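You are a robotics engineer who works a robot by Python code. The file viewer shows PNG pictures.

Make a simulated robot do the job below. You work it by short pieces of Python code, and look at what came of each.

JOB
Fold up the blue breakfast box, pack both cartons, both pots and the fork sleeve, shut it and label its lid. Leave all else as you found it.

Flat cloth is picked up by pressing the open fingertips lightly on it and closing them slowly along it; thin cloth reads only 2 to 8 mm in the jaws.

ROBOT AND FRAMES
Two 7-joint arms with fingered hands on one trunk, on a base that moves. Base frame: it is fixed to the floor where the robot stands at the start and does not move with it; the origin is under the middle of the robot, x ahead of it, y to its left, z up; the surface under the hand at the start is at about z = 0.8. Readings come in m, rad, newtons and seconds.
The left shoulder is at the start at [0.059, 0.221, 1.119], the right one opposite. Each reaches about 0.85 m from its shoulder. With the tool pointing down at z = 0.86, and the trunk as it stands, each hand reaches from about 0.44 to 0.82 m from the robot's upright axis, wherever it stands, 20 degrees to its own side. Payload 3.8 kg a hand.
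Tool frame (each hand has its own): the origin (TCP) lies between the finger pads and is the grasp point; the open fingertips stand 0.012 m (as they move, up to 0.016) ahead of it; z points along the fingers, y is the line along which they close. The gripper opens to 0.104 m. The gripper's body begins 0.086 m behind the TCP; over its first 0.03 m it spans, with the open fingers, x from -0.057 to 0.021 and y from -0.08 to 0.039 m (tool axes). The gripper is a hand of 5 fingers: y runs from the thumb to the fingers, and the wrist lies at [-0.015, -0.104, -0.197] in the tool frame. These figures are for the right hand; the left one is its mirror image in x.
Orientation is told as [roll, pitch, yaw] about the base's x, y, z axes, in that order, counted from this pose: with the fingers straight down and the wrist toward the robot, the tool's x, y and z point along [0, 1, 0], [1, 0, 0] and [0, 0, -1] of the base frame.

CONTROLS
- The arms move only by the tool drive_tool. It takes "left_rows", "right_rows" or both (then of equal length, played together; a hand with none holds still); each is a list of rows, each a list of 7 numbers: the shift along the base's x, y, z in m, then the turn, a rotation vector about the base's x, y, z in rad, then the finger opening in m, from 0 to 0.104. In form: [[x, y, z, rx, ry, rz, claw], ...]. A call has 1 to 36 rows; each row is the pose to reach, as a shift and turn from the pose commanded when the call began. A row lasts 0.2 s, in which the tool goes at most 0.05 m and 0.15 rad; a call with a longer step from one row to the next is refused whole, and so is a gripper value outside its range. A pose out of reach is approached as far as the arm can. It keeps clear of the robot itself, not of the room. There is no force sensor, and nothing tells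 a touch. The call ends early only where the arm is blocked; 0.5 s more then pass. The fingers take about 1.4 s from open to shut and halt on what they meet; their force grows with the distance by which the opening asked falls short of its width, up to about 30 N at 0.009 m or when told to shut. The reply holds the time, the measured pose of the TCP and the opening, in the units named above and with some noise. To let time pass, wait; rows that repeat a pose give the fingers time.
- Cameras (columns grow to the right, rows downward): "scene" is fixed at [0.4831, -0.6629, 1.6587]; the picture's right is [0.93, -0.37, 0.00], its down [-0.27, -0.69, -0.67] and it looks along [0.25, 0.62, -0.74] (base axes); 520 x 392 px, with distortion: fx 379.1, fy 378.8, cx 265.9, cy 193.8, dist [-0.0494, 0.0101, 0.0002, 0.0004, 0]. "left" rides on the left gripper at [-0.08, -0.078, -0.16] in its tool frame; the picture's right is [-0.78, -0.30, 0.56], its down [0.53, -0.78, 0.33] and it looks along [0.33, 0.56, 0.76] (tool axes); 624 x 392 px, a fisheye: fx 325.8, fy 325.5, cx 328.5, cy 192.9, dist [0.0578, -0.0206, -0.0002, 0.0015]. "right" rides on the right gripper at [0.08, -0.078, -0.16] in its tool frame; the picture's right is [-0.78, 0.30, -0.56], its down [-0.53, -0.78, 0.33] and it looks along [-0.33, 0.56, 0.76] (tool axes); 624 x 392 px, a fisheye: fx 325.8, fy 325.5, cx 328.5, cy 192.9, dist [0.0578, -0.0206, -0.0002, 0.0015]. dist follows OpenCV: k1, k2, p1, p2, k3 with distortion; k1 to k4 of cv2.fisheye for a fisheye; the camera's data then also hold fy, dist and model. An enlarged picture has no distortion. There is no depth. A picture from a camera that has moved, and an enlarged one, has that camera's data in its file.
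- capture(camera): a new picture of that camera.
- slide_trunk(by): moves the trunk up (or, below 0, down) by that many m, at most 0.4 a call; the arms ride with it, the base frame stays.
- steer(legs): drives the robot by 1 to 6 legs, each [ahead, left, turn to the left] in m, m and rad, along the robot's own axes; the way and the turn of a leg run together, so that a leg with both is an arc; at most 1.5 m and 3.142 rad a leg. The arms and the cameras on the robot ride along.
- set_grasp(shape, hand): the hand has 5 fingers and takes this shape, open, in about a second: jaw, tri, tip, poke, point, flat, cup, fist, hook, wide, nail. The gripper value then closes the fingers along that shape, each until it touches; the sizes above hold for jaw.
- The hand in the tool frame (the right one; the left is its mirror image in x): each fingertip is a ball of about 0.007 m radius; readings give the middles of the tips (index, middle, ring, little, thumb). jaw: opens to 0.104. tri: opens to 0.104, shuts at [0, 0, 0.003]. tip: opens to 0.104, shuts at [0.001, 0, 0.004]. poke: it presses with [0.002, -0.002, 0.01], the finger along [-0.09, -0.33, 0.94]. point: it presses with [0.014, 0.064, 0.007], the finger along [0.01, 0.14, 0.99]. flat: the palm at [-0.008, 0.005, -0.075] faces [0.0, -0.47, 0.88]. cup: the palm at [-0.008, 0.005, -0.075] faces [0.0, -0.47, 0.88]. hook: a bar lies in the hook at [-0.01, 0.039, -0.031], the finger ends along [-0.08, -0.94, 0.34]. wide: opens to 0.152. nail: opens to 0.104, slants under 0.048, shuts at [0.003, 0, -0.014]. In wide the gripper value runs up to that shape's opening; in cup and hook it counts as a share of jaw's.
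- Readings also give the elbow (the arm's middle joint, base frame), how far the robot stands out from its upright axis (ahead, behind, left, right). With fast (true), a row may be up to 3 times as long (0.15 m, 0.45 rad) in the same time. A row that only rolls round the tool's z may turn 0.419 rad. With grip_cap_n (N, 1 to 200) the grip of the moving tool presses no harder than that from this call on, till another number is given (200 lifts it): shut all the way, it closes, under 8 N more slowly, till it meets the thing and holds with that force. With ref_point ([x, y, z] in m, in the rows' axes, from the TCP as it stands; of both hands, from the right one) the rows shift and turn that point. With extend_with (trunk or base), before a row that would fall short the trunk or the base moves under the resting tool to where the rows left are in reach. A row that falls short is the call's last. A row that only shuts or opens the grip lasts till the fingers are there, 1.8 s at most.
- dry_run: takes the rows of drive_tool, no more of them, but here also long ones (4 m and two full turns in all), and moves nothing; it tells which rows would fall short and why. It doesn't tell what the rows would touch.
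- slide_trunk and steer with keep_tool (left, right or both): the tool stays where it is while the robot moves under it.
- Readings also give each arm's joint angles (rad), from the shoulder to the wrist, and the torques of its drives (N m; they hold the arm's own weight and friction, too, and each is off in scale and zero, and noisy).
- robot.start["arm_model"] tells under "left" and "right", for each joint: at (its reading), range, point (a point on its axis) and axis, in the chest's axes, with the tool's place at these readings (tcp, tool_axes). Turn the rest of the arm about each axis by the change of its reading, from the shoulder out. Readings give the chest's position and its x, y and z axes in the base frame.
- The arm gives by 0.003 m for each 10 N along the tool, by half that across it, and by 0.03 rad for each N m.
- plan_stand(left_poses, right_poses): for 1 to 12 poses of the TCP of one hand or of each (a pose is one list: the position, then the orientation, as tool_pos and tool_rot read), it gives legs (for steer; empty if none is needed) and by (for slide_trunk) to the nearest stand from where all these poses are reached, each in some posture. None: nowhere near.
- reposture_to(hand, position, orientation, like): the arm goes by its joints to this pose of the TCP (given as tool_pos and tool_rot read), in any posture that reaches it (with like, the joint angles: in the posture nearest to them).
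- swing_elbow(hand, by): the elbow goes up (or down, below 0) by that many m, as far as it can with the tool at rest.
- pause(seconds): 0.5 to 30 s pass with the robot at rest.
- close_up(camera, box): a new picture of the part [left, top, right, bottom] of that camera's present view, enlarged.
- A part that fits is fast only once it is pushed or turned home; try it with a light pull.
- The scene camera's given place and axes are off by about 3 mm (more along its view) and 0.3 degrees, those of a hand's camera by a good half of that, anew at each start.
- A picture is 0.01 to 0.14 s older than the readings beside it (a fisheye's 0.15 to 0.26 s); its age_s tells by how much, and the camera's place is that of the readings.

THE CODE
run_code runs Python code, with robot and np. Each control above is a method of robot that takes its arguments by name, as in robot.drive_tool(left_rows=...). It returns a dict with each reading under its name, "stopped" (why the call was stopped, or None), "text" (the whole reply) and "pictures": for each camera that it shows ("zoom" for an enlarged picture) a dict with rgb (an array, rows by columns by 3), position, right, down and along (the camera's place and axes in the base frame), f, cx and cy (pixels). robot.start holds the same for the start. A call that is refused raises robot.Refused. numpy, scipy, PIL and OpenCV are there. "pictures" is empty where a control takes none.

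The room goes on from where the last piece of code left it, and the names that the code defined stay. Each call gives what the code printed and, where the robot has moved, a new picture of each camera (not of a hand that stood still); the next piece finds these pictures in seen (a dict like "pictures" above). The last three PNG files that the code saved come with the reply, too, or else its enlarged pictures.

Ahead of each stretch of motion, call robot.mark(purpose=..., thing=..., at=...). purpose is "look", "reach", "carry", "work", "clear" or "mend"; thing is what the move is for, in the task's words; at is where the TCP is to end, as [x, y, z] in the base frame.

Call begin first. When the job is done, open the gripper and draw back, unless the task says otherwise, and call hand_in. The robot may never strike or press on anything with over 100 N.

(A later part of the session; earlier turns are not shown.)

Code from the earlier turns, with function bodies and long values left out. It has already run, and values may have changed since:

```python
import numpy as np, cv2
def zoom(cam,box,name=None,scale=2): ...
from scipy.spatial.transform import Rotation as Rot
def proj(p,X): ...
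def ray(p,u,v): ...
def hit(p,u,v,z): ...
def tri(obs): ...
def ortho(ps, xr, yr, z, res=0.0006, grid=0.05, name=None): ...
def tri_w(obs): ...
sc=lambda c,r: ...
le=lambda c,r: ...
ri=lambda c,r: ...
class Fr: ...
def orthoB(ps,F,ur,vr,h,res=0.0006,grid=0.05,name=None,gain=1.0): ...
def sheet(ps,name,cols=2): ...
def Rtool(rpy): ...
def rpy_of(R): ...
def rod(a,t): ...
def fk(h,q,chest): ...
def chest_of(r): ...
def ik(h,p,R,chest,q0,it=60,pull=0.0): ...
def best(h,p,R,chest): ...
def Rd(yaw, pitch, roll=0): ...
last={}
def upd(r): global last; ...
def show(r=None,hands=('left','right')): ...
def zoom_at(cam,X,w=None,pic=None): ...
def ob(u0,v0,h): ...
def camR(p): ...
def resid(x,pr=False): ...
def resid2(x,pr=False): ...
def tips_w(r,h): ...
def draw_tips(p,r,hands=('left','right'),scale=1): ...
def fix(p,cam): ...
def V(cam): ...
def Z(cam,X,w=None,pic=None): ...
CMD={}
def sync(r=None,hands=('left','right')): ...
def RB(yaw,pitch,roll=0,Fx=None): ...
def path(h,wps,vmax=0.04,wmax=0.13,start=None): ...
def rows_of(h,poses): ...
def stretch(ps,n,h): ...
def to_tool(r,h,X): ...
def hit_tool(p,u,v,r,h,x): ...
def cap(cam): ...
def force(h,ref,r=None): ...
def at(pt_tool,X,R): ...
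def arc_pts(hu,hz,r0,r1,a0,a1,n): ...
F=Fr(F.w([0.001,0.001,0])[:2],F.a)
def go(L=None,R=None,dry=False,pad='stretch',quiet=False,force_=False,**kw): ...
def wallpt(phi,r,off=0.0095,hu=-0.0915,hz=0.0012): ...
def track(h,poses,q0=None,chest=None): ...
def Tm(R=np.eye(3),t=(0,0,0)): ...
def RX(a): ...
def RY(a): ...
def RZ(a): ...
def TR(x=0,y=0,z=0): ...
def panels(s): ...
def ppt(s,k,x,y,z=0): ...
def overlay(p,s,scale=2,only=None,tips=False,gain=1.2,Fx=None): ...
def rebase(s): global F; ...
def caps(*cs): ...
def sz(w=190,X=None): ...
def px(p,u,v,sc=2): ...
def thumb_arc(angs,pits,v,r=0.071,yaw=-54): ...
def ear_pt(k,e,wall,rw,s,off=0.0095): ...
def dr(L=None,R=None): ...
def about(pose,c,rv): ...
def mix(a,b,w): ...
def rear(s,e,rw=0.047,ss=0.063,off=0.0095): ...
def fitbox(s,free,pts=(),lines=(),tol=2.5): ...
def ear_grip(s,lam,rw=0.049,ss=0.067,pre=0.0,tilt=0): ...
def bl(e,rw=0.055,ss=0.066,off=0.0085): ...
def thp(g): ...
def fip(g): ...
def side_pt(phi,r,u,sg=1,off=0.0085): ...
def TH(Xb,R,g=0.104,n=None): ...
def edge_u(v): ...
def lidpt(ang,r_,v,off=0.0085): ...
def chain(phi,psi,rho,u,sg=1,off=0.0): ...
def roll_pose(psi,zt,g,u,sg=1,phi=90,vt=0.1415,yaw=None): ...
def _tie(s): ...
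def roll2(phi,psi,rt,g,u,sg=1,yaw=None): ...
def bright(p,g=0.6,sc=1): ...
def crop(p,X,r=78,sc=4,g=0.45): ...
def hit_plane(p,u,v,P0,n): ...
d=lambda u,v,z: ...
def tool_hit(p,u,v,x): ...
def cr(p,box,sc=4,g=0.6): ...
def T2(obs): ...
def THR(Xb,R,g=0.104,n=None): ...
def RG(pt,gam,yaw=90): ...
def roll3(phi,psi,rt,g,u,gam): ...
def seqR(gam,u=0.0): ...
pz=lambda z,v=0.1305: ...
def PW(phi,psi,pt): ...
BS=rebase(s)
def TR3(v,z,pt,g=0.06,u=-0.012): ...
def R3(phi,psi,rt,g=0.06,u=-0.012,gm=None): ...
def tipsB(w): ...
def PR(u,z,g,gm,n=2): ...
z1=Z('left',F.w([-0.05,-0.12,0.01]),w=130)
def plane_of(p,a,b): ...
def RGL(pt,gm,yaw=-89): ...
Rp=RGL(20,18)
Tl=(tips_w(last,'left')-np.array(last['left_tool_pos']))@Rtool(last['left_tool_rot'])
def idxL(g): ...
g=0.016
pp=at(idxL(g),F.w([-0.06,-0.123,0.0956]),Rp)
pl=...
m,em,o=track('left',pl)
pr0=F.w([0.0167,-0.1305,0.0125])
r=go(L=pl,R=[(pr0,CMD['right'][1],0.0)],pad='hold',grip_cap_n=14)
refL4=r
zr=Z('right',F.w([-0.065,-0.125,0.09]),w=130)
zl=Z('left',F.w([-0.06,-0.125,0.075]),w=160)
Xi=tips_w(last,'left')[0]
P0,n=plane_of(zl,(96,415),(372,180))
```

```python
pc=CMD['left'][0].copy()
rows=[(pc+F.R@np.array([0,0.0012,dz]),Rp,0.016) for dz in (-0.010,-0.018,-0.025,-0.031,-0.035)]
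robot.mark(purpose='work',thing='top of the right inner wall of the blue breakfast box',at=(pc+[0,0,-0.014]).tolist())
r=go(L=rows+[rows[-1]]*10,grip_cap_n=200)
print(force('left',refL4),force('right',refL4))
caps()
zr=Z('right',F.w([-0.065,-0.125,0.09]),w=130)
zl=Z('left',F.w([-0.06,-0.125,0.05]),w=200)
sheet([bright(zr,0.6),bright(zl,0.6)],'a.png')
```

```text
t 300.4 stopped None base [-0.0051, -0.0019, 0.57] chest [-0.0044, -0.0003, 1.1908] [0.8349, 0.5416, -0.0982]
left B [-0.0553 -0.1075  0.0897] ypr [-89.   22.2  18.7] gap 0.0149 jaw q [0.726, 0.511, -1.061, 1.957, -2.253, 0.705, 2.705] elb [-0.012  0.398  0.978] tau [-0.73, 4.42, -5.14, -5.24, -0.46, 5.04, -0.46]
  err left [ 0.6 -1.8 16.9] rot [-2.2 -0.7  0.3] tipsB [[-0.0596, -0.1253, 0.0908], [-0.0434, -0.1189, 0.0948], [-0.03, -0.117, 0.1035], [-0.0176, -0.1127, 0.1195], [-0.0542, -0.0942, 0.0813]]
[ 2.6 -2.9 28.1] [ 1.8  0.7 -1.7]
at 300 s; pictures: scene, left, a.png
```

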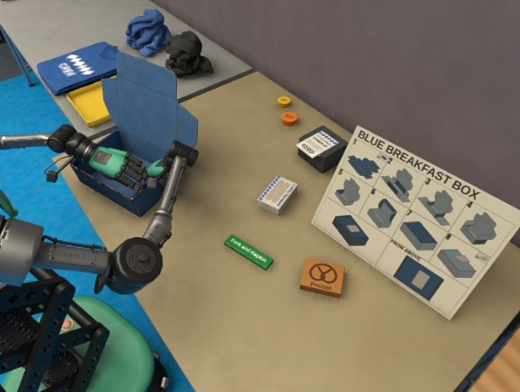

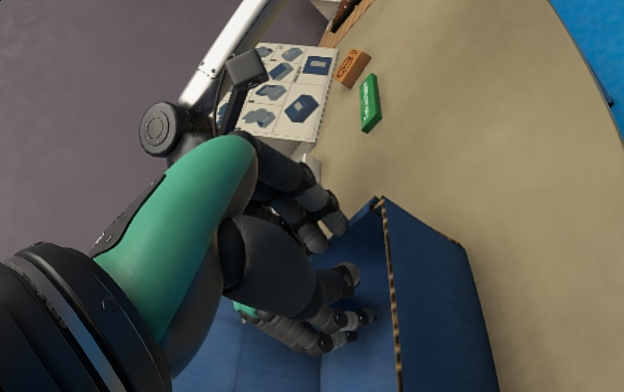

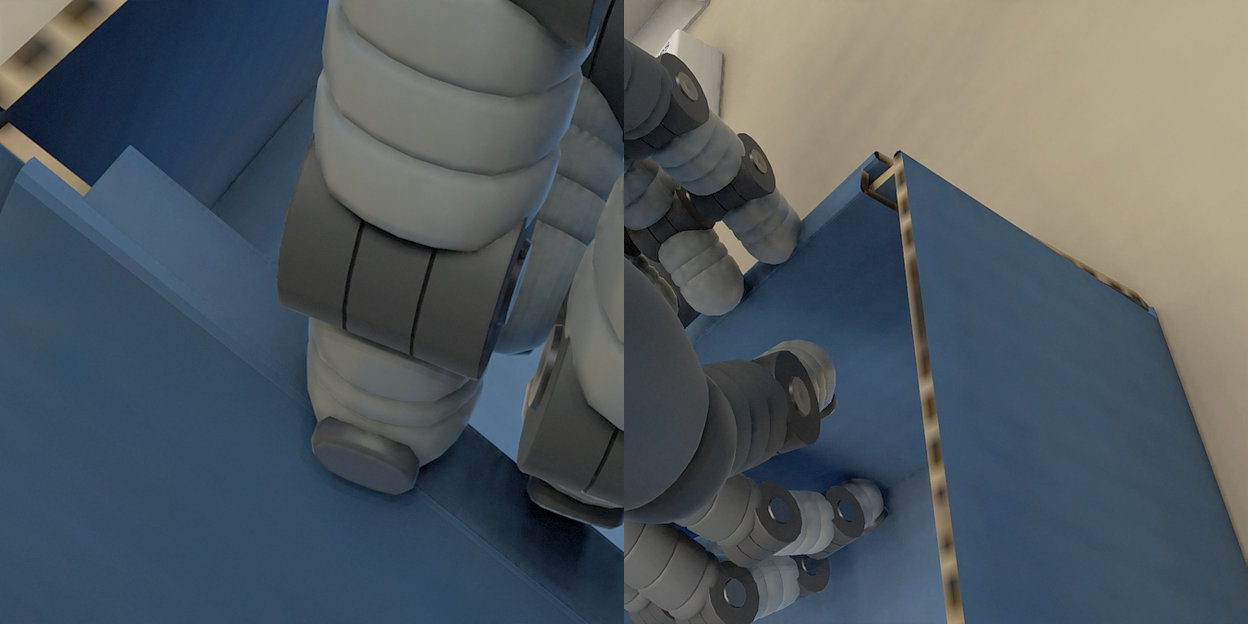

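```python
zr2=Z('right',F.w([-0.086,-0.124,0.086]),w=60)
zl2=Z('left',F.w([-0.086,-0.124,0.086]),w=55)
sheet([bright(zr2,0.6),bright(zl2,0.6)],'a.png')
```

```text
at 300 s; pictures: a.png
```

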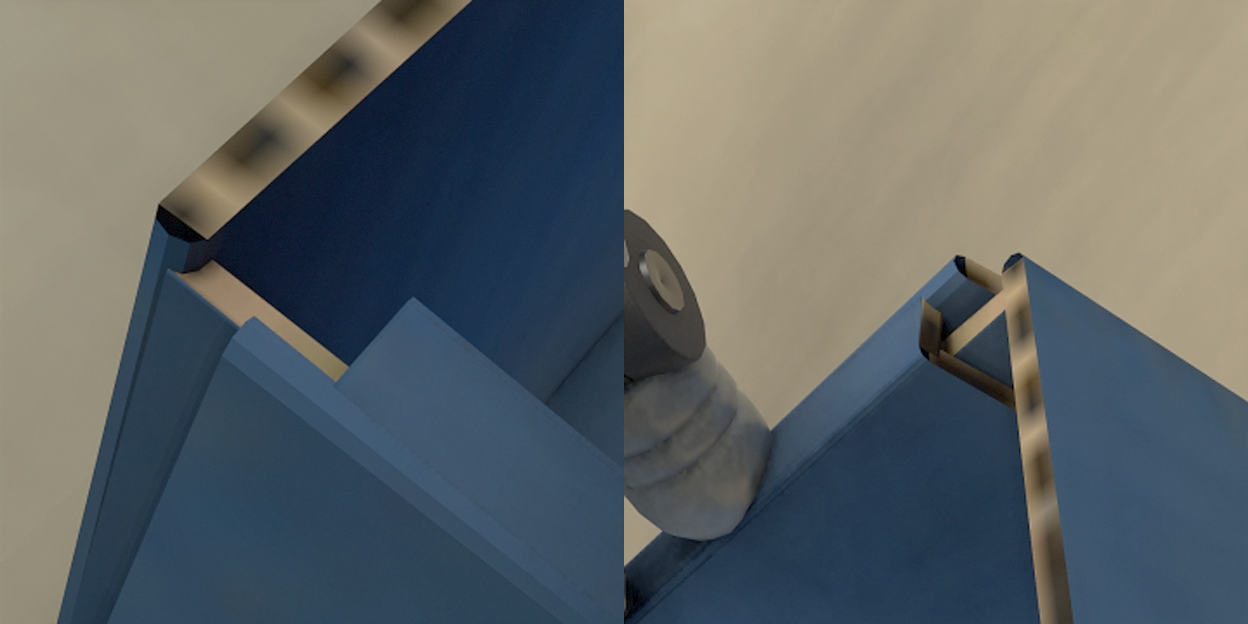

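```python
a=T2([(zr2,337,385),(zl2,297,298)]); b=T2([(zr2,413,297),(zl2,296,347)]); print(a,b,np.degrees(np.arctan2(b[2]-a[2],b[1]-a[1])))
U=F.R[:,0]
for nm,p,pts in (('L',zl2,[(297,298),(296,347),(310,362),(390,404)]),('R',zr2,[(337,385),(413,297)])):
    Q=np.array([F.b(hit_plane(p,*uv,F.w(a),U)) for uv in pts]); print(nm,Q.round(4)); D=np.diff(Q,axis=0); print(np.degrees(np.arctan2(D[:,2],D[:,1])).round(1))
print('outer top',T2([(zr2,252,317),(zl2,333,256)]),'front top',T2([(zr2,160,204),(zl2,396,253)]))
```

```text
[-0.0846 -0.1267  0.0862] [-0.0847 -0.1204  0.0871] 8.130102354155943
L [[-0.0846 -0.1271  0.086 ]
 [-0.0846 -0.1211  0.0866]
 [-0.0846 -0.1202  0.0852]
 [-0.0846 -0.1201  0.077 ]]
[  5.6 -56.  -89.4]
R [[-0.0846 -0.1254  0.085 ]
 [-0.0846 -0.119   0.086 ]]
[9.]
outer top [-0.0891 -0.1272  0.0865] front top [-0.0948 -0.1237  0.085 ]
at 300 s; pictures: none, as the robot has not moved
```

```python
pc=CMD['left'][0].copy()
rows=[(pc+F.R@np.array([0,dv,dz]),Rp,0.016) for dv,dz in ((0.001,-0.004),(0.002,-0.008))]
r=go(L=rows+[rows[-1]]*10)
print(force('left',refL4),force('right',refL4))
caps()
zr3=Z('right',F.w([-0.086,-0.124,0.086]),w=60)
zl3=Z('left',F.w([-0.086,-0.124,0.086]),w=55)
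sheet([bright(zr3,0.6),bright(zl3,0.6)],'a.png')
```

```text
t 303.3 stopped None base [-0.005, -0.0019, 0.57] chest [-0.0048, -0.0004, 1.1908] [0.8349, 0.5417, -0.0977]
left B [-0.0535 -0.1058  0.0884] ypr [-89.   23.3  19.5] gap 0.0147 jaw q [0.714, 0.517, -1.056, 1.955, -2.257, 0.681, 2.695] elb [-0.014  0.397  0.976] tau [-4.41, 5.71, -10.66, -8.34, 0.0, 7.98, -0.39]
  err left [ 2.3 -2.1 23.6] rot [-3.2 -1.5  0.6] tipsB [[-0.0584, -0.1243, 0.0882], [-0.0425, -0.1172, 0.0941], [-0.0285, -0.1149, 0.1027], [-0.0163, -0.1103, 0.1188], [-0.0525, -0.0926, 0.0798]]
[ 7.1 -4.4 38.7] [ 2.2  0.7 -2. ]
at 303 s; pictures: scene, a.png
```

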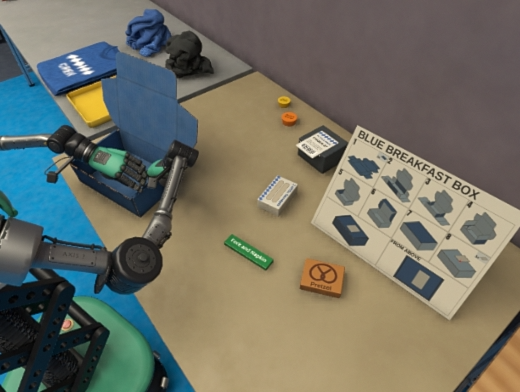

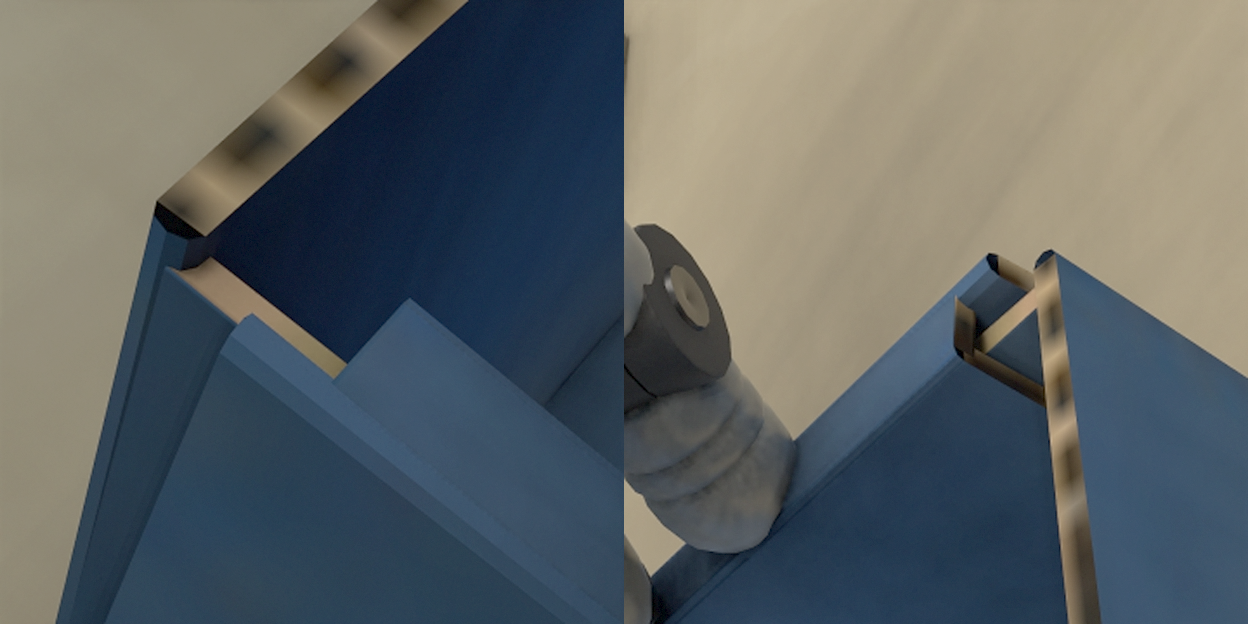

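```python
pc=CMD['left'][0].copy()
Lb=F.w([-0.005,0.03,0.125])
pl=path('left',[(F.w([-0.054,-0.100,0.112]),Rp,0.016,2),(Lb,RB(-89,5),0.016,4)])
robot.mark(purpose='clear',thing='right inner wall of the blue breakfast box',at=Lb.tolist())
r=go(L=pl)
caps()
zl=Z('left',F.w([-0.04,-0.122,0.005]),w=90)
sheet([bright(zl,0.6),bright(z1,0.6)],'a.png')
```

```text
t 305.1 stopped None base [-0.0051, -0.0019, 0.57] chest [-0.0012, -0.0006, 1.1894] [0.8347, 0.5416, -0.1001]
left B [-0.0045  0.0307  0.1233] ypr [-88.5   5.    0.1] gap 0.0148 jaw q [0.976, 0.646, -0.911, 1.754, -1.648, 1.234, 2.487] elb [-0.008  0.448  1.041] tau [10.11, -0.26, 6.99, 2.94, 0.26, -0.75, -0.1]
  err left [ 0.5  0.7 -1.7] rot [ 0.  -0.1  0.5] tipsB [[-0.0103, 0.0145, 0.1207], [0.0071, 0.0158, 0.1202], [0.0224, 0.0171, 0.1251], [0.0395, 0.0162, 0.1368], [-0.0046, 0.0459, 0.119]]
at 305 s; pictures: scene, left, a.png
```

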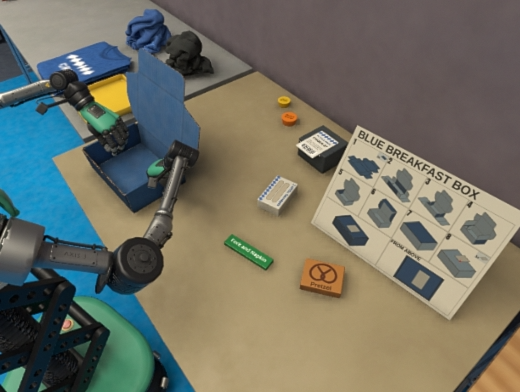

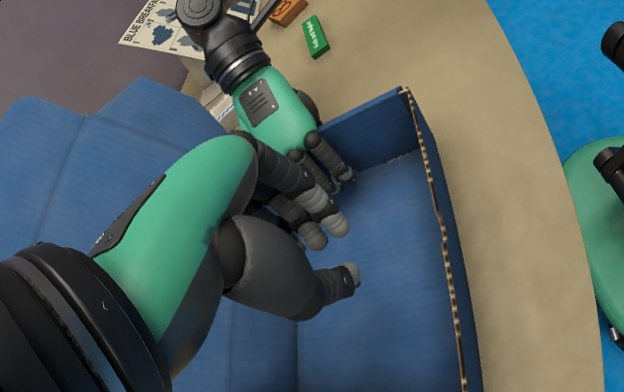

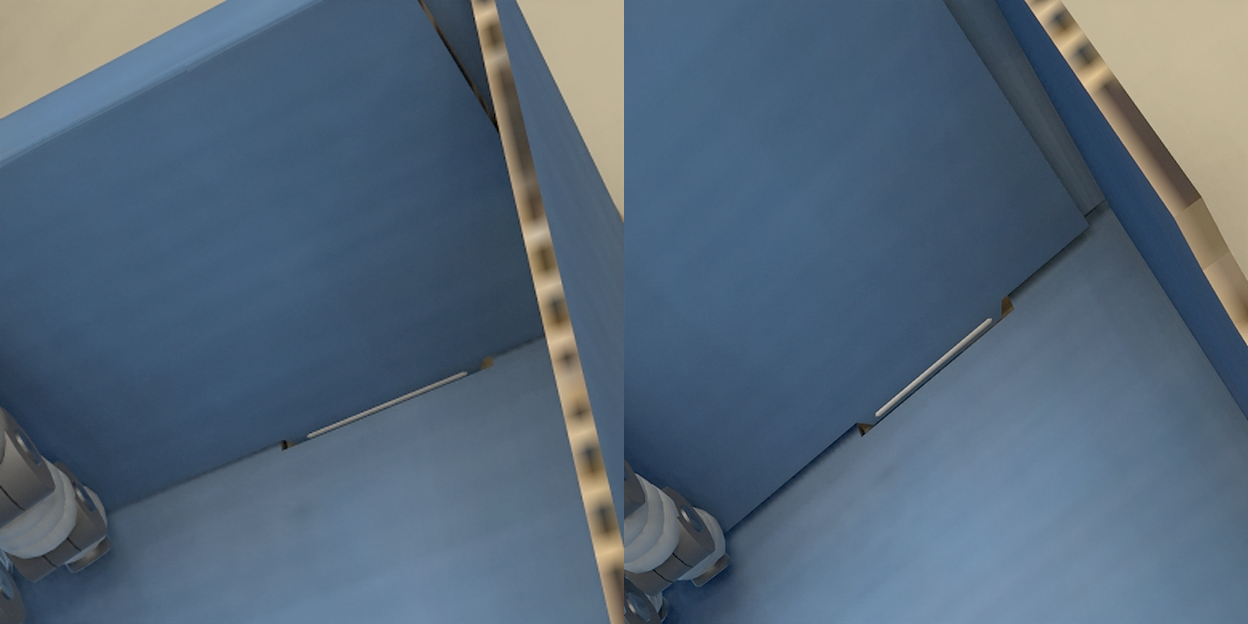

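```python
caps(); ps=sz(200); 
s=dict(BS); s.update(or_=90,sr=84,ir=96,ebr=88)
sheet([overlay(ps,s)],'a.png',1)
sheet([overlay(V('right'),s,gain=1.6)],'b.png',1)
sheet([overlay(V('left'),s,gain=1.3)],'c.png',1)
show(); print(F.b(tips_w(last,'right')).round(4))
```

```text
t 305.1 stopped None base [-0.0051, -0.0019, 0.57] chest [-0.0012, -0.0006, 1.1894] [0.8347, 0.5416, -0.1001]
left B [-0.0045  0.0307  0.1233] ypr [-88.5   5.    0.1] gap 0.0148 jaw q [0.976, 0.646, -0.911, 1.754, -1.648, 1.234, 2.487] elb [-0.008  0.448  1.041] tau [10.11, -0.26, 6.99, 2.94, 0.26, -0.75, -0.1]
right B [ 0.0166 -0.128   0.0147] ypr [90.1  0.2 -1.9] gap 0.0152 jaw q [0.798, 0.637, -0.789, 1.463, 1.468, -1.319, -1.162] elb [ 0.385 -0.202  1.01 ] tau [10.56, 2.48, 3.57, 1.64, -0.64, -0.09, -0.16]
[[ 0.0102 -0.11    0.0109]
 [ 0.0273 -0.1134  0.0134]
 [ 0.0435 -0.1151  0.0162]
 [ 0.0593 -0.1102  0.0289]
 [ 0.015  -0.1309  0.0137]]
at 305 s; pictures: a.png, b.png, c.png
```

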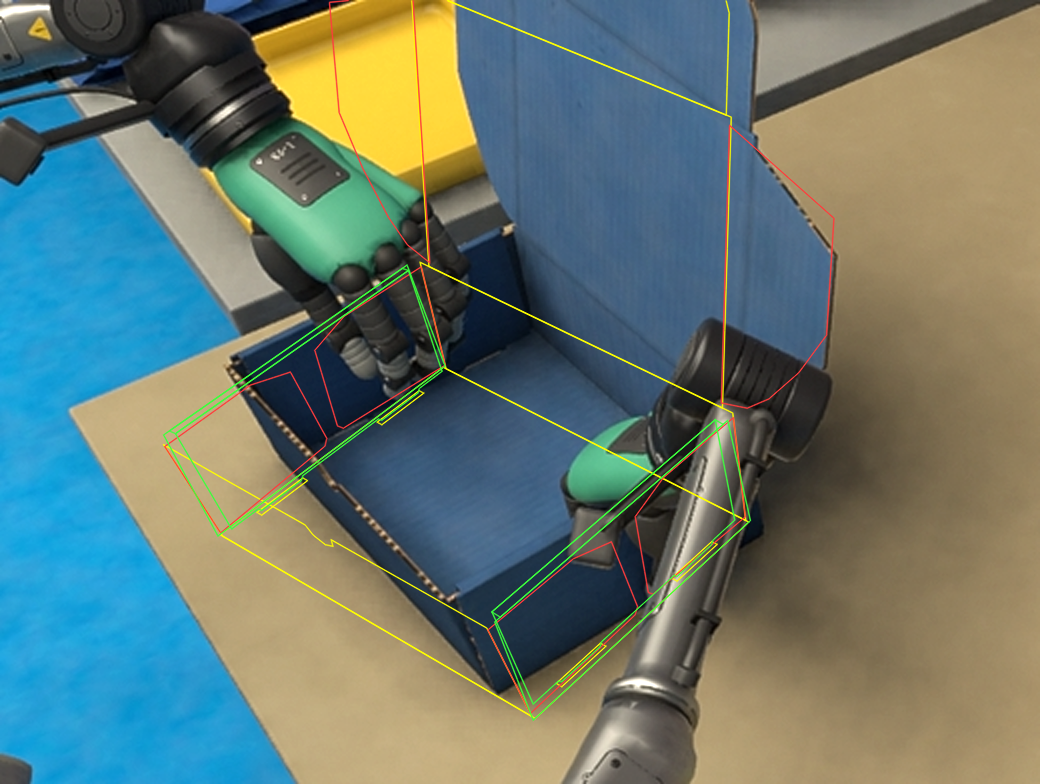

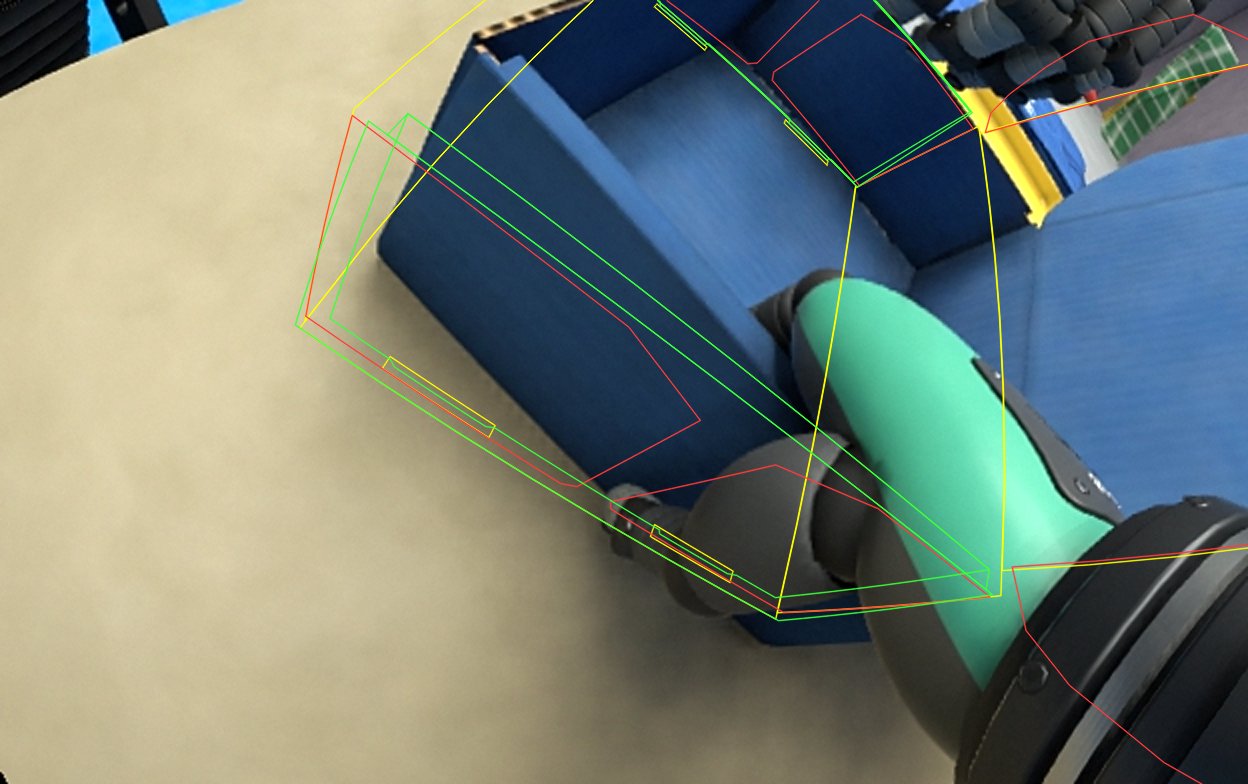

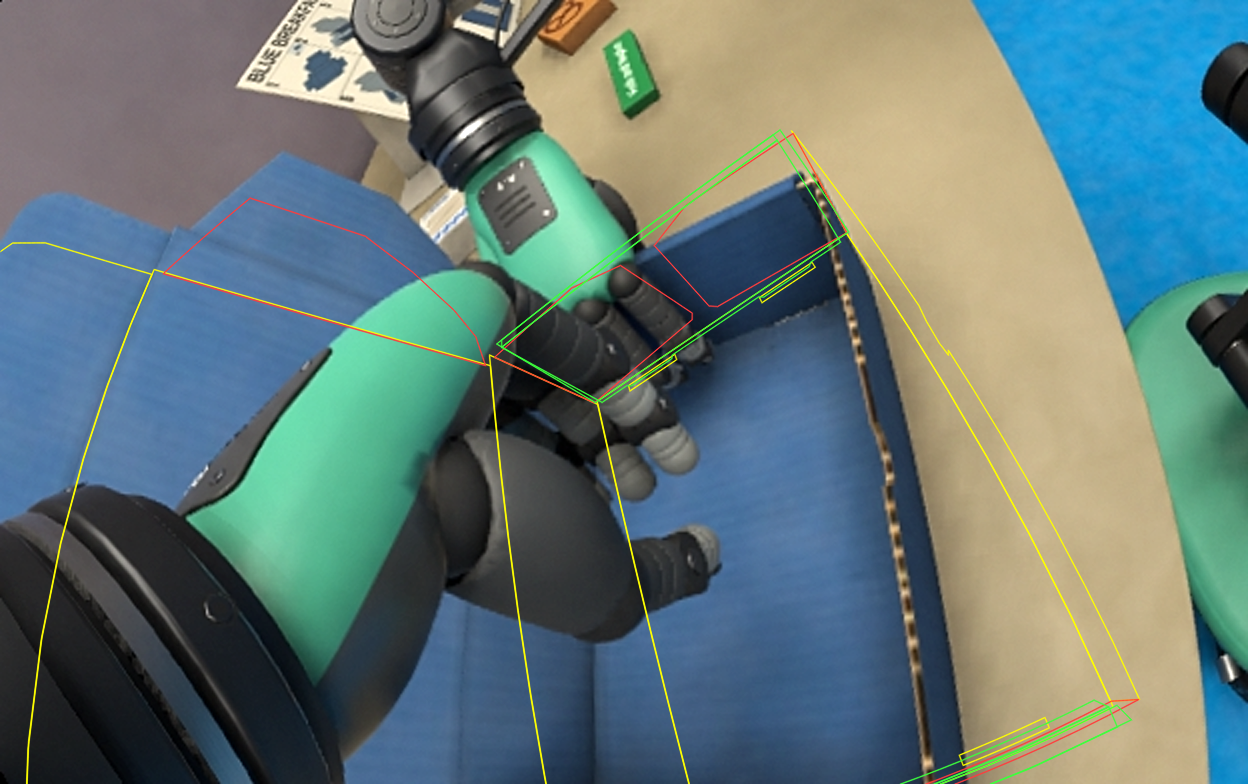

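```python
pr_,pl_=V('right'),V('left')
pts=[px(ps,228,366)+('f',0.0822,-0.1305),px(ps,449,599)+('f',0.0822,0.1305),px(ps,499,692)+('base',-0.0915,-0.134),px(ps,510,231)+('b',0.084,0.1305),
     px(pr_,474,38)+('f',0.0822,0.1305),px(pr_,378,250)+('base',-0.0915,-0.134),px(pl_,815,172)+('f',0.0822,0.1305),px(pr_,1038,224)+('b',0.084,0.1305)]
s2=fitbox(s,['du','dv','yaw','f','b'],pts)
print({k:round(float(v),4) for k,v in s2.items()})
BS=rebase(s2); print(F.c,np.degrees(F.a))
za=Z('scene',F.w([0.0,0.125,0.005]),w=66)
sheet([overlay(ps,BS)],'a.png',1); sheet([bright(za,0.6,2)],'b.png',1)
show()
```

```text
{'du': np.float64(0.0335), 'dv': np.float64(0.0053), 'yaw': np.float64(-14.3), 'f': np.float64(85.5), 'b': np.float64(87.2)} rms mm 1.28
{'du': 0.0335, 'dv': 0.0053, 'dz': 0.0, 'yaw': -14.2619, 'pit': 0.0, 'rol': 0.0, 'f': 85.5426, 'b': 87.1905, 'efl': 90.0, 'efr': 87.9817, 'ebl': 90.0, 'ebr': 88.0, 'lid': -10.4896, 'dl': -0.6086, 'dr': 0.7737, 't': 0.0, 'ol': 89.227, 'sl': 82.0, 'il': 98.0, 'or_': 90.0, 'sr': 84.0, 'ir': 96.0}
[0.4186691  0.28014277 0.8       ] 21.777974239399803
t 305.1 stopped None base [-0.0051, -0.0019, 0.57] chest [-0.0012, -0.0006, 1.1894] [0.8347, 0.5416, -0.1001]
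left B [-0.0431  0.0152  0.1233] ypr [-74.3   5.    0.1] gap 0.0148 jaw q [0.976, 0.646, -0.911, 1.754, -1.648, 1.234, 2.487] elb [-0.008  0.448  1.041] tau [10.11, -0.26, 6.99, 2.94, 0.26, -0.75, -0.1]
right B [ 0.0165 -0.1334  0.0147] ypr [104.3   0.2  -1.9] gap 0.0152 jaw q [0.798, 0.637, -0.789, 1.463, 1.468, -1.319, -1.162] elb [ 0.385 -0.202  1.01 ] tau [10.56, 2.48, 3.57, 1.64, -0.64, -0.09, -0.16]
at 305 s; pictures: a.png, b.png
```

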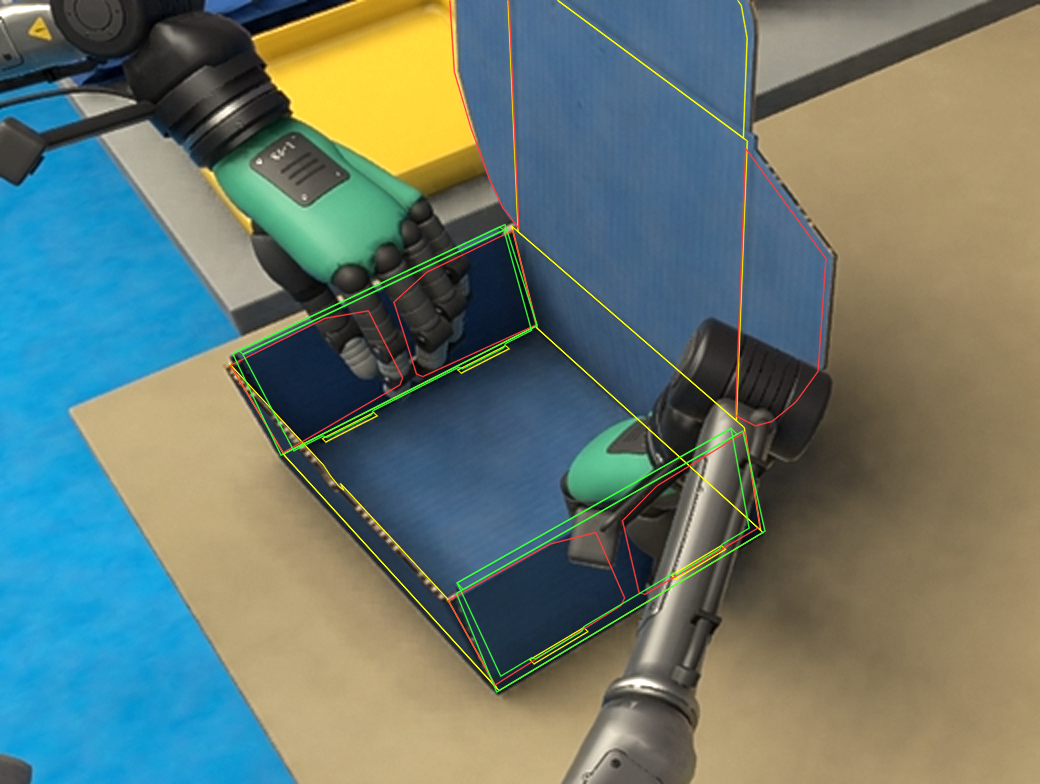

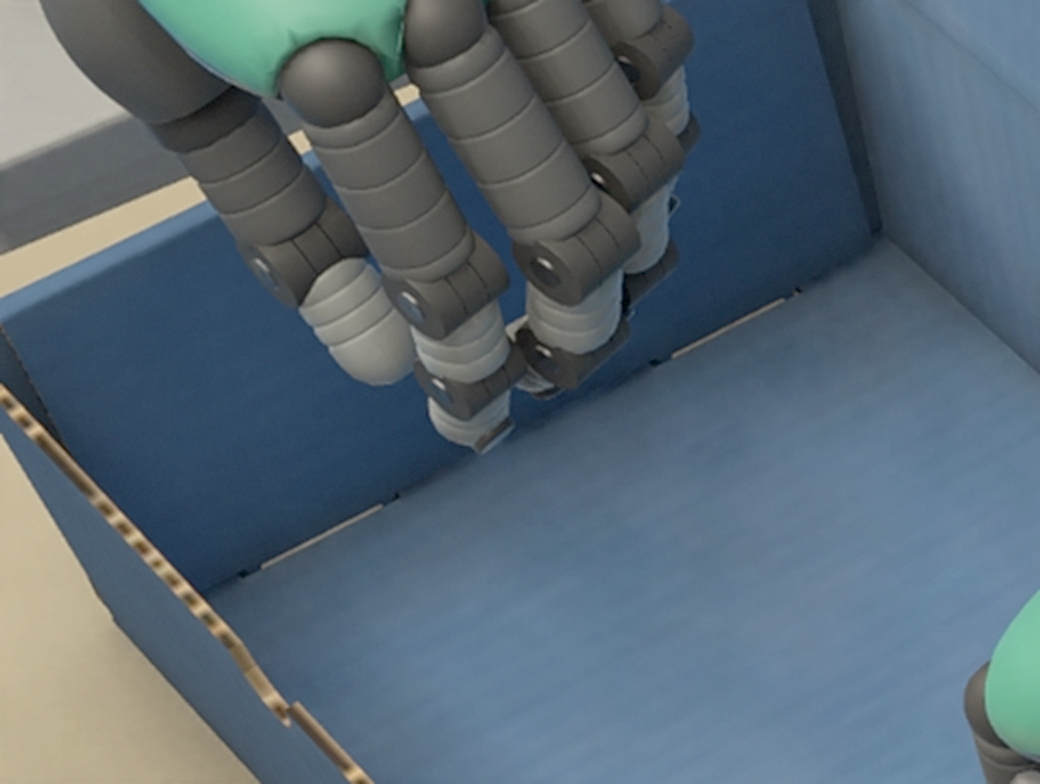

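```python
p,R,g=CMD['right']
Rr=RB(92,0)
pth=path('right',[(p+[0,0,0.003],R,0.035,3),(F.w([0.012,-0.130,0.06]),RB(98,0),0.045,2),(F.w([0.0,-0.135,0.125]),RB(92,5),0.05,2)])
robot.mark(purpose='clear',thing='right side wall of the blue breakfast box',at=pth[-1][0].tolist())
r=go(R=pth)
caps()
zl=Z('left',F.w([-0.048,-0.125,0.005]),w=70); zl2=Z('left',F.w([0.048,-0.125,0.005]),w=70)
zr=Z('right',F.w([0.048,0.125,0.005]),w=70); zr2=Z('right',F.w([-0.048,0.125,0.005]),w=70)
sheet([bright(zl,0.6),bright(zl2,0.6),bright(zr,0.6),bright(zr2,0.6)],'a.png')
```

```text
t 307.0 stopped None base [-0.0051, -0.0019, 0.57] chest [-0.0, 0.0004, 1.1892] [0.8345, 0.5415, -0.1025]
right B [ 0.0025 -0.1327  0.1224] ypr [92.   4.8  0. ] gap 0.0507 jaw q [0.82, 0.777, -0.672, 1.752, 1.532, -1.323, -0.771] elb [ 0.394 -0.236  1.032] tau [14.67, 1.76, 7.26, 3.06, 0.43, 0.35, -0.08]
  err right [ 2.5  2.3 -2.6] rot [-0.2 -0.  -0. ] tipsB [[-0.0042, -0.1009, 0.1211], [0.0128, -0.099, 0.1223], [0.0286, -0.0985, 0.1249], [0.0436, -0.099, 0.1371], [0.0035, -0.1656, 0.1174]]
at 307 s; pictures: scene, right, a.png
```

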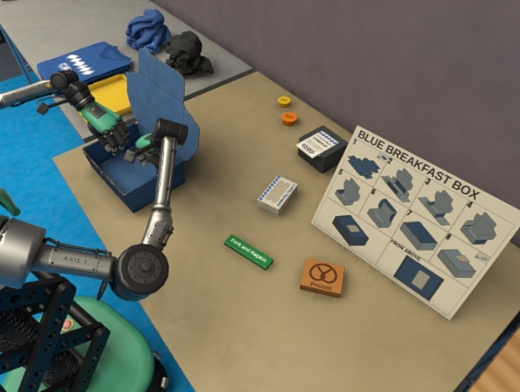

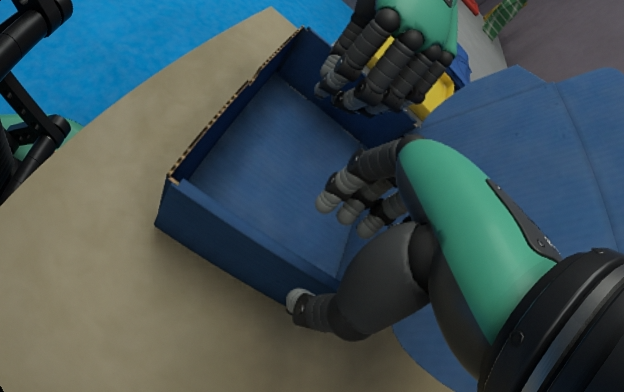

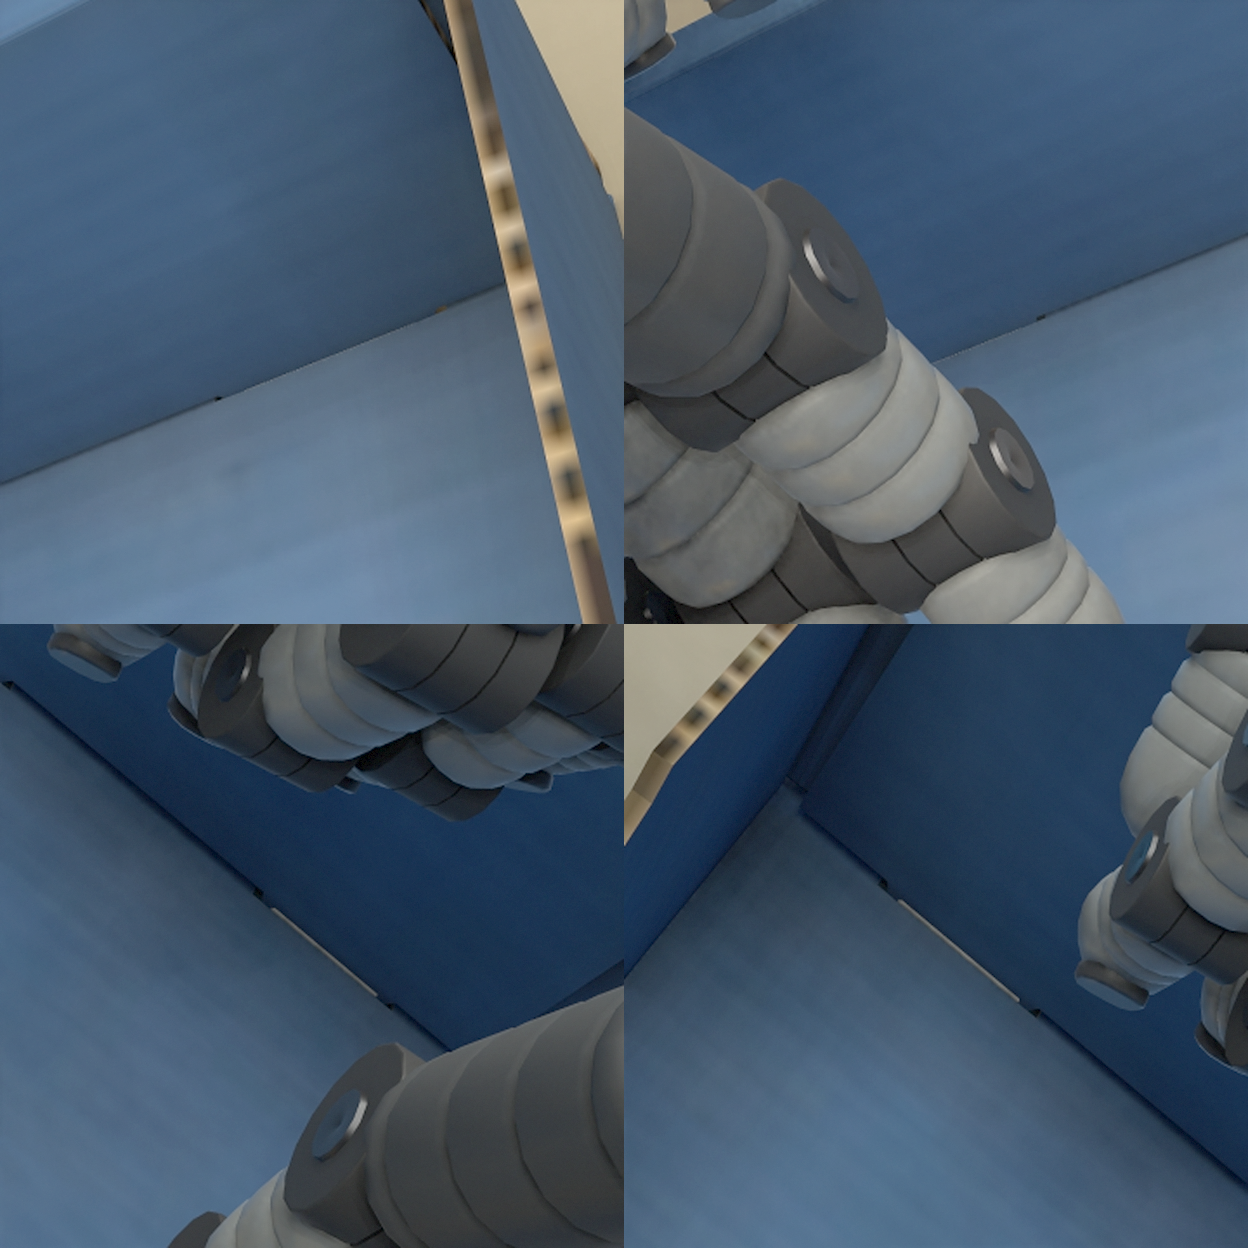

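```python
def crp(p,c,w,sc,g=0.5):
    im=bright(p,g); x,y=c; return cv2.resize(im[y-w:y+w,x-w:x+w],None,fx=sc,fy=sc,interpolation=cv2.INTER_CUBIC)
sheet([crp(zl,(250,385),60,5),crp(zl,(420,318),60,5),crp(zr2,(280,275),60,5),crp(zr2,(395,375),60,5)],'a.png')
for p,X in ((zl,[-0.048,-0.125,0.0025]),(zr2,[-0.048,0.125,0.0025])):
    D=F.b(p['position'])-np.array(X); print(D.round(3),np.linalg.norm(D)/p['f']*1000,'mm/px', np.degrees(np.arctan2(D[2],abs(D[1]))))
```

```text
[-0.095  0.207  0.273] 0.15270387111965453 mm/px 52.77825457290405
[-0.026 -0.351  0.272] 0.19128414445449968 mm/px 37.77994394930388
at 307 s; pictures: a.png
```

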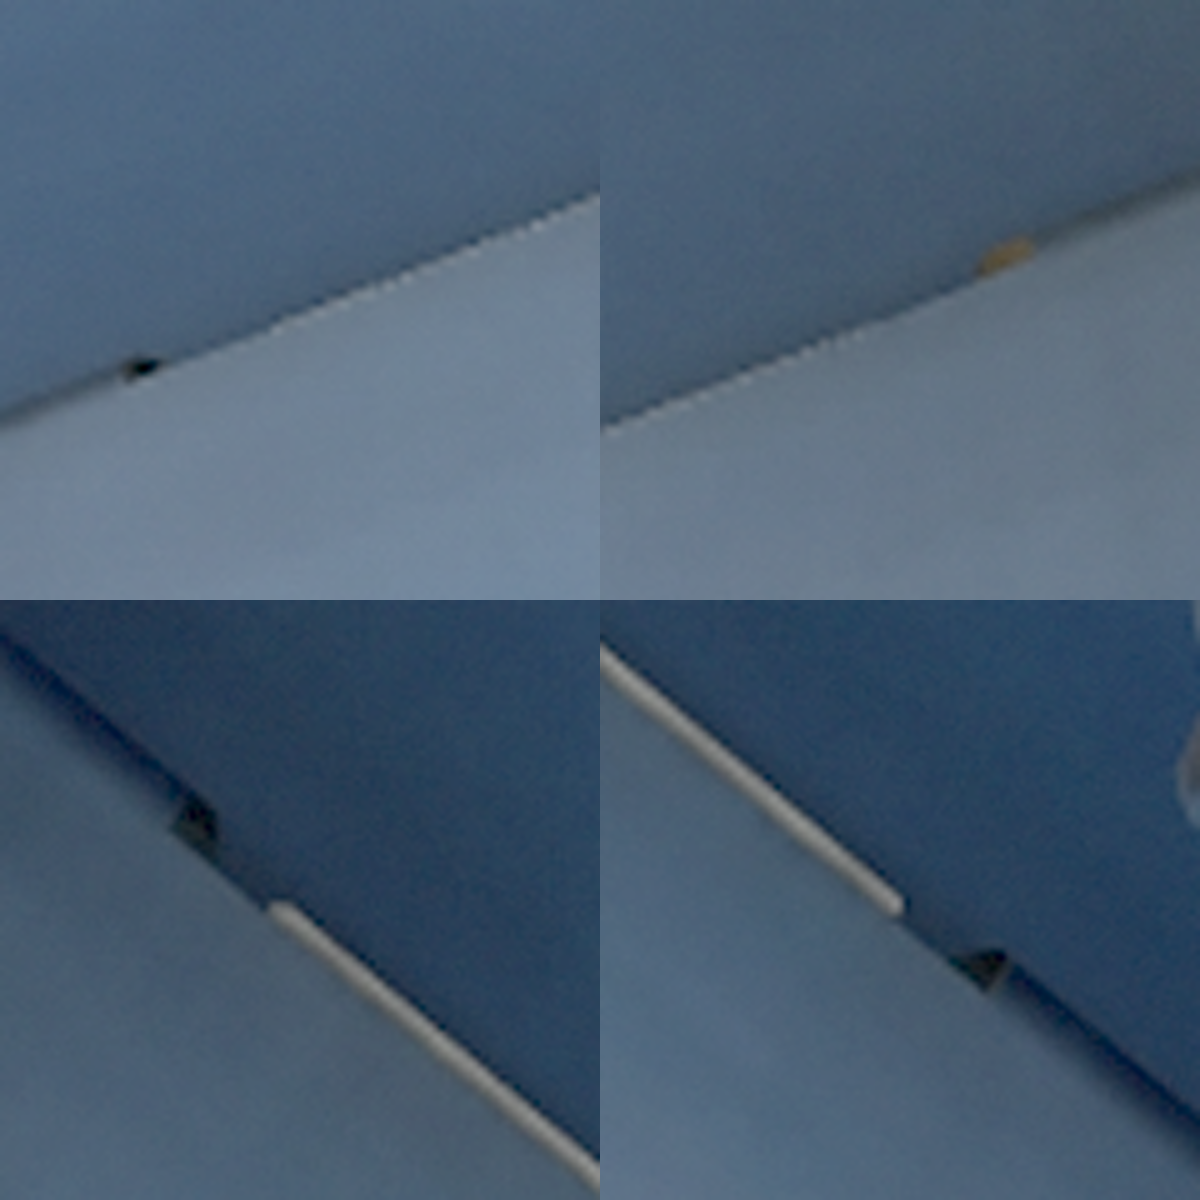

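```python
RLp=RB(-90,0)
pl=path('left',[(F.w([0.0,0.10,0.125]),RB(-86,2),0.035,3),(F.w([0.014,0.128,0.10]),RLp,0.04,1),(F.w([0.016,0.129,0.045]),RLp,0.036,2),(F.w([0.016,0.129,0.0155]),RLp,0.028,2)])
Rq=RG(20,18,89); g=0.016
def idxR(g): return np.array([0.006,g/2+0.007,0.004])
pq=at(idxR(g),F.w([-0.06,0.122,0.111]),Rq)
pr=path('right',[(at(idxR(g),F.w([-0.025,-0.05,0.135]),RG(10,8,91)),RG(10,8,91),0.035,3),(at(idxR(g),F.w([-0.055,0.08,0.125]),Rq),Rq,0.02,4),(pq,Rq,g,2)])
print(len(pl),len(pr))
go(L=pl,R=pr,dry=True,pad='hold')
for h,P in (('left',pl),('right',pr)):
    m,em,o=track(h,P); print(m,em,o[-1][0].round(2))
```

```text
9 9
dry 9 rows: every row is in reach
0.5552431239107694 3.558148103708495e-08 [ 1.16  0.54 -1.18  1.05 -1.36  1.32  1.7 ]
0.5372646396461553 9.071176206339617e-09 [ 0.75  0.36 -0.97  1.86  0.74 -0.86 -0.32]
at 307 s; pictures: scene
```

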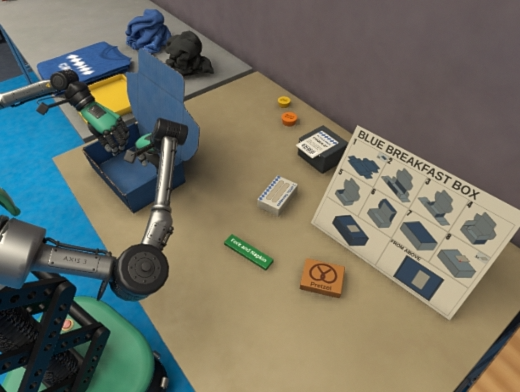

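```python
pr=path('right',[(at(idxR(g),F.w([-0.05,-0.05,0.135]),RG(10,12,91)),RG(10,12,91),0.035,4),(at(idxR(g),F.w([-0.066,0.08,0.125]),Rq),Rq,0.02,4),(pq,Rq,g,2)])
robot.mark(purpose='reach',thing='left side wall of the blue breakfast box',at=pl[-1][0].tolist())
r=go(L=pl,R=pr,pad='hold')
refR5=r
caps()
zr=Z('right',F.w([-0.075,0.125,0.085]),w=120)
zl=Z('left',F.w([-0.07,0.125,0.09]),w=130)
sheet([bright(zr,0.6),bright(zl,0.6)],'a.png')
```

```text
t 310.3 stopped None base [-0.0051, -0.0019, 0.57] chest [-0.0004, -0.0, 1.1892] [0.8345, 0.5415, -0.1019]
left B [0.0179 0.1299 0.0143] ypr [-89.9   0.1   0.1] gap 0.0267 jaw q [1.061, 0.482, -0.962, 1.035, -1.531, 1.41, 1.707] elb [0.041 0.428 1.043] tau [10.14, -0.39, 4.47, 2.83, 0.42, -0.09, -0.21]
right B [-0.0562  0.1046  0.1074] ypr [ 89.   19.8 -17.9] gap 0.0176 jaw q [0.71, 0.339, -0.93, 1.859, 0.731, -0.883, -0.356] elb [ 0.344 -0.13   0.963] tau [13.52, -2.19, 6.13, 5.06, 0.06, 0.72, 0.04]
  err left [ 1.9  0.9 -1.2] rot [-0.1 -0.1  0.1] tipsB [[0.0128, 0.11, 0.0105], [0.0295, 0.1095, 0.0105], [0.0453, 0.107, 0.0145], [0.0598, 0.1056, 0.026], [0.0176, 0.1515, 0.0112]]
  err right [-0.4 -1.3 -3.8] rot [-0.2  0.1  0.1] tipsB [[-0.0608, 0.1204, 0.107], [-0.0444, 0.1181, 0.1123], [-0.0302, 0.1165, 0.1208], [-0.0199, 0.1119, 0.1358], [-0.0554, 0.0903, 0.0999]]
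at 310 s; pictures: scene, right, left, a.png
```

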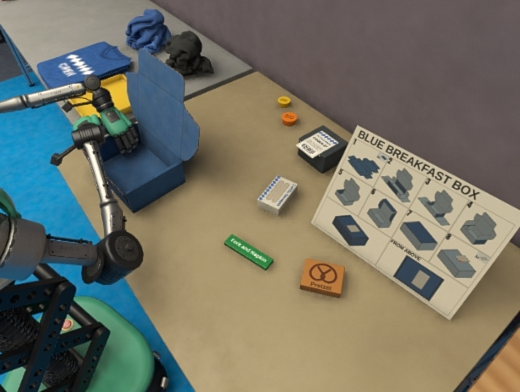

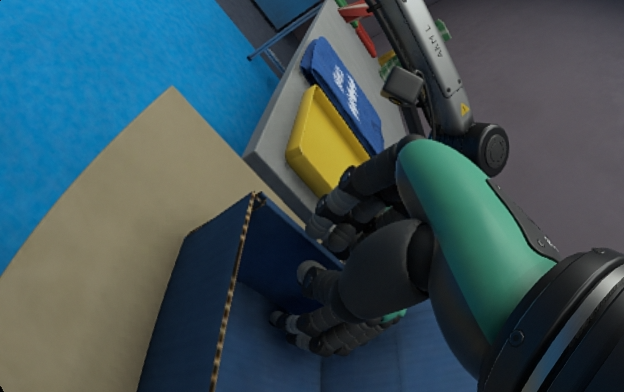

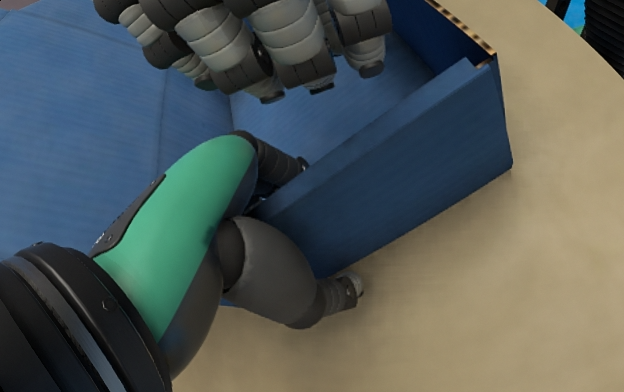

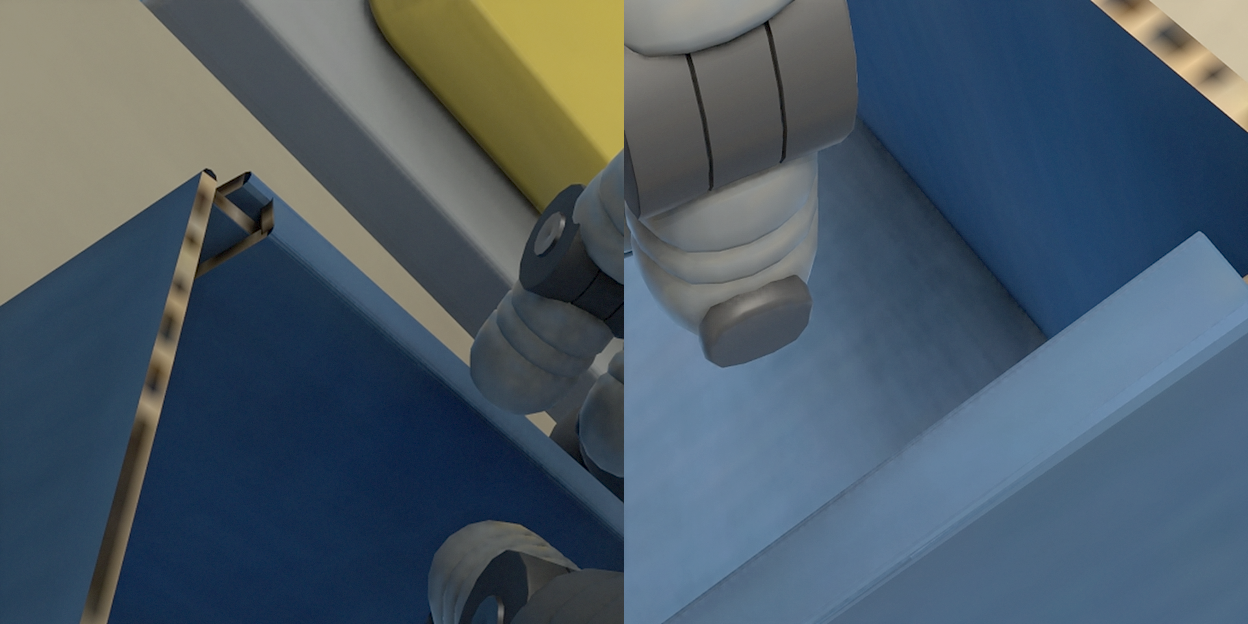

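```python
a=T2([(zr,273,198),(zl,620,279)]); b=T2([(zr,274,225),(zl,575,231)]); print(a,b,np.degrees(np.arctan2(b[2]-a[2],a[1]-b[1])))
print('index',T2([(zr,523,362),(zl,100,250)]))
Xi=tips_w(last,'right')[0]; print(F.b(Xi),proj(zr,Xi[None]),proj(zl,Xi[None]))
print([F.b(hit(zl,*uv,0.8+b[2])).round(4).tolist() for uv in ((575,231),(300,432),(40,624))])
Q=np.array([F.b(hit_plane(zr,*uv,F.w(a),F.R[:,0])) for uv in [(273,198),(274,225),(265,237),(198,277)]]); print(Q.round(4)); D=np.diff(Q,axis=0); print(np.degrees(np.arctan2(D[:,2],-D[:,1])).round(1))
```

```text
[-0.0889  0.135   0.0854] [-0.0888  0.1296  0.0865] 11.513831184486875
index [-0.0611  0.1184  0.1043]
[-0.06077424  0.12043276  0.10695134] [[532.2512271  337.20727195]] [[ 69.00718299 243.28978106]]
[[-0.0898, 0.1304, 0.0865], [-0.0668, 0.1302, 0.0865], [-0.0412, 0.1301, 0.0865]]
[[-0.0889  0.1326  0.0869]
 [-0.0889  0.1272  0.0882]
 [-0.0889  0.1258  0.087 ]
 [-0.0889  0.1248  0.0761]]
[ 12.7 -40.2 -84.5]
at 310 s; pictures: none, as the robot has not moved
```

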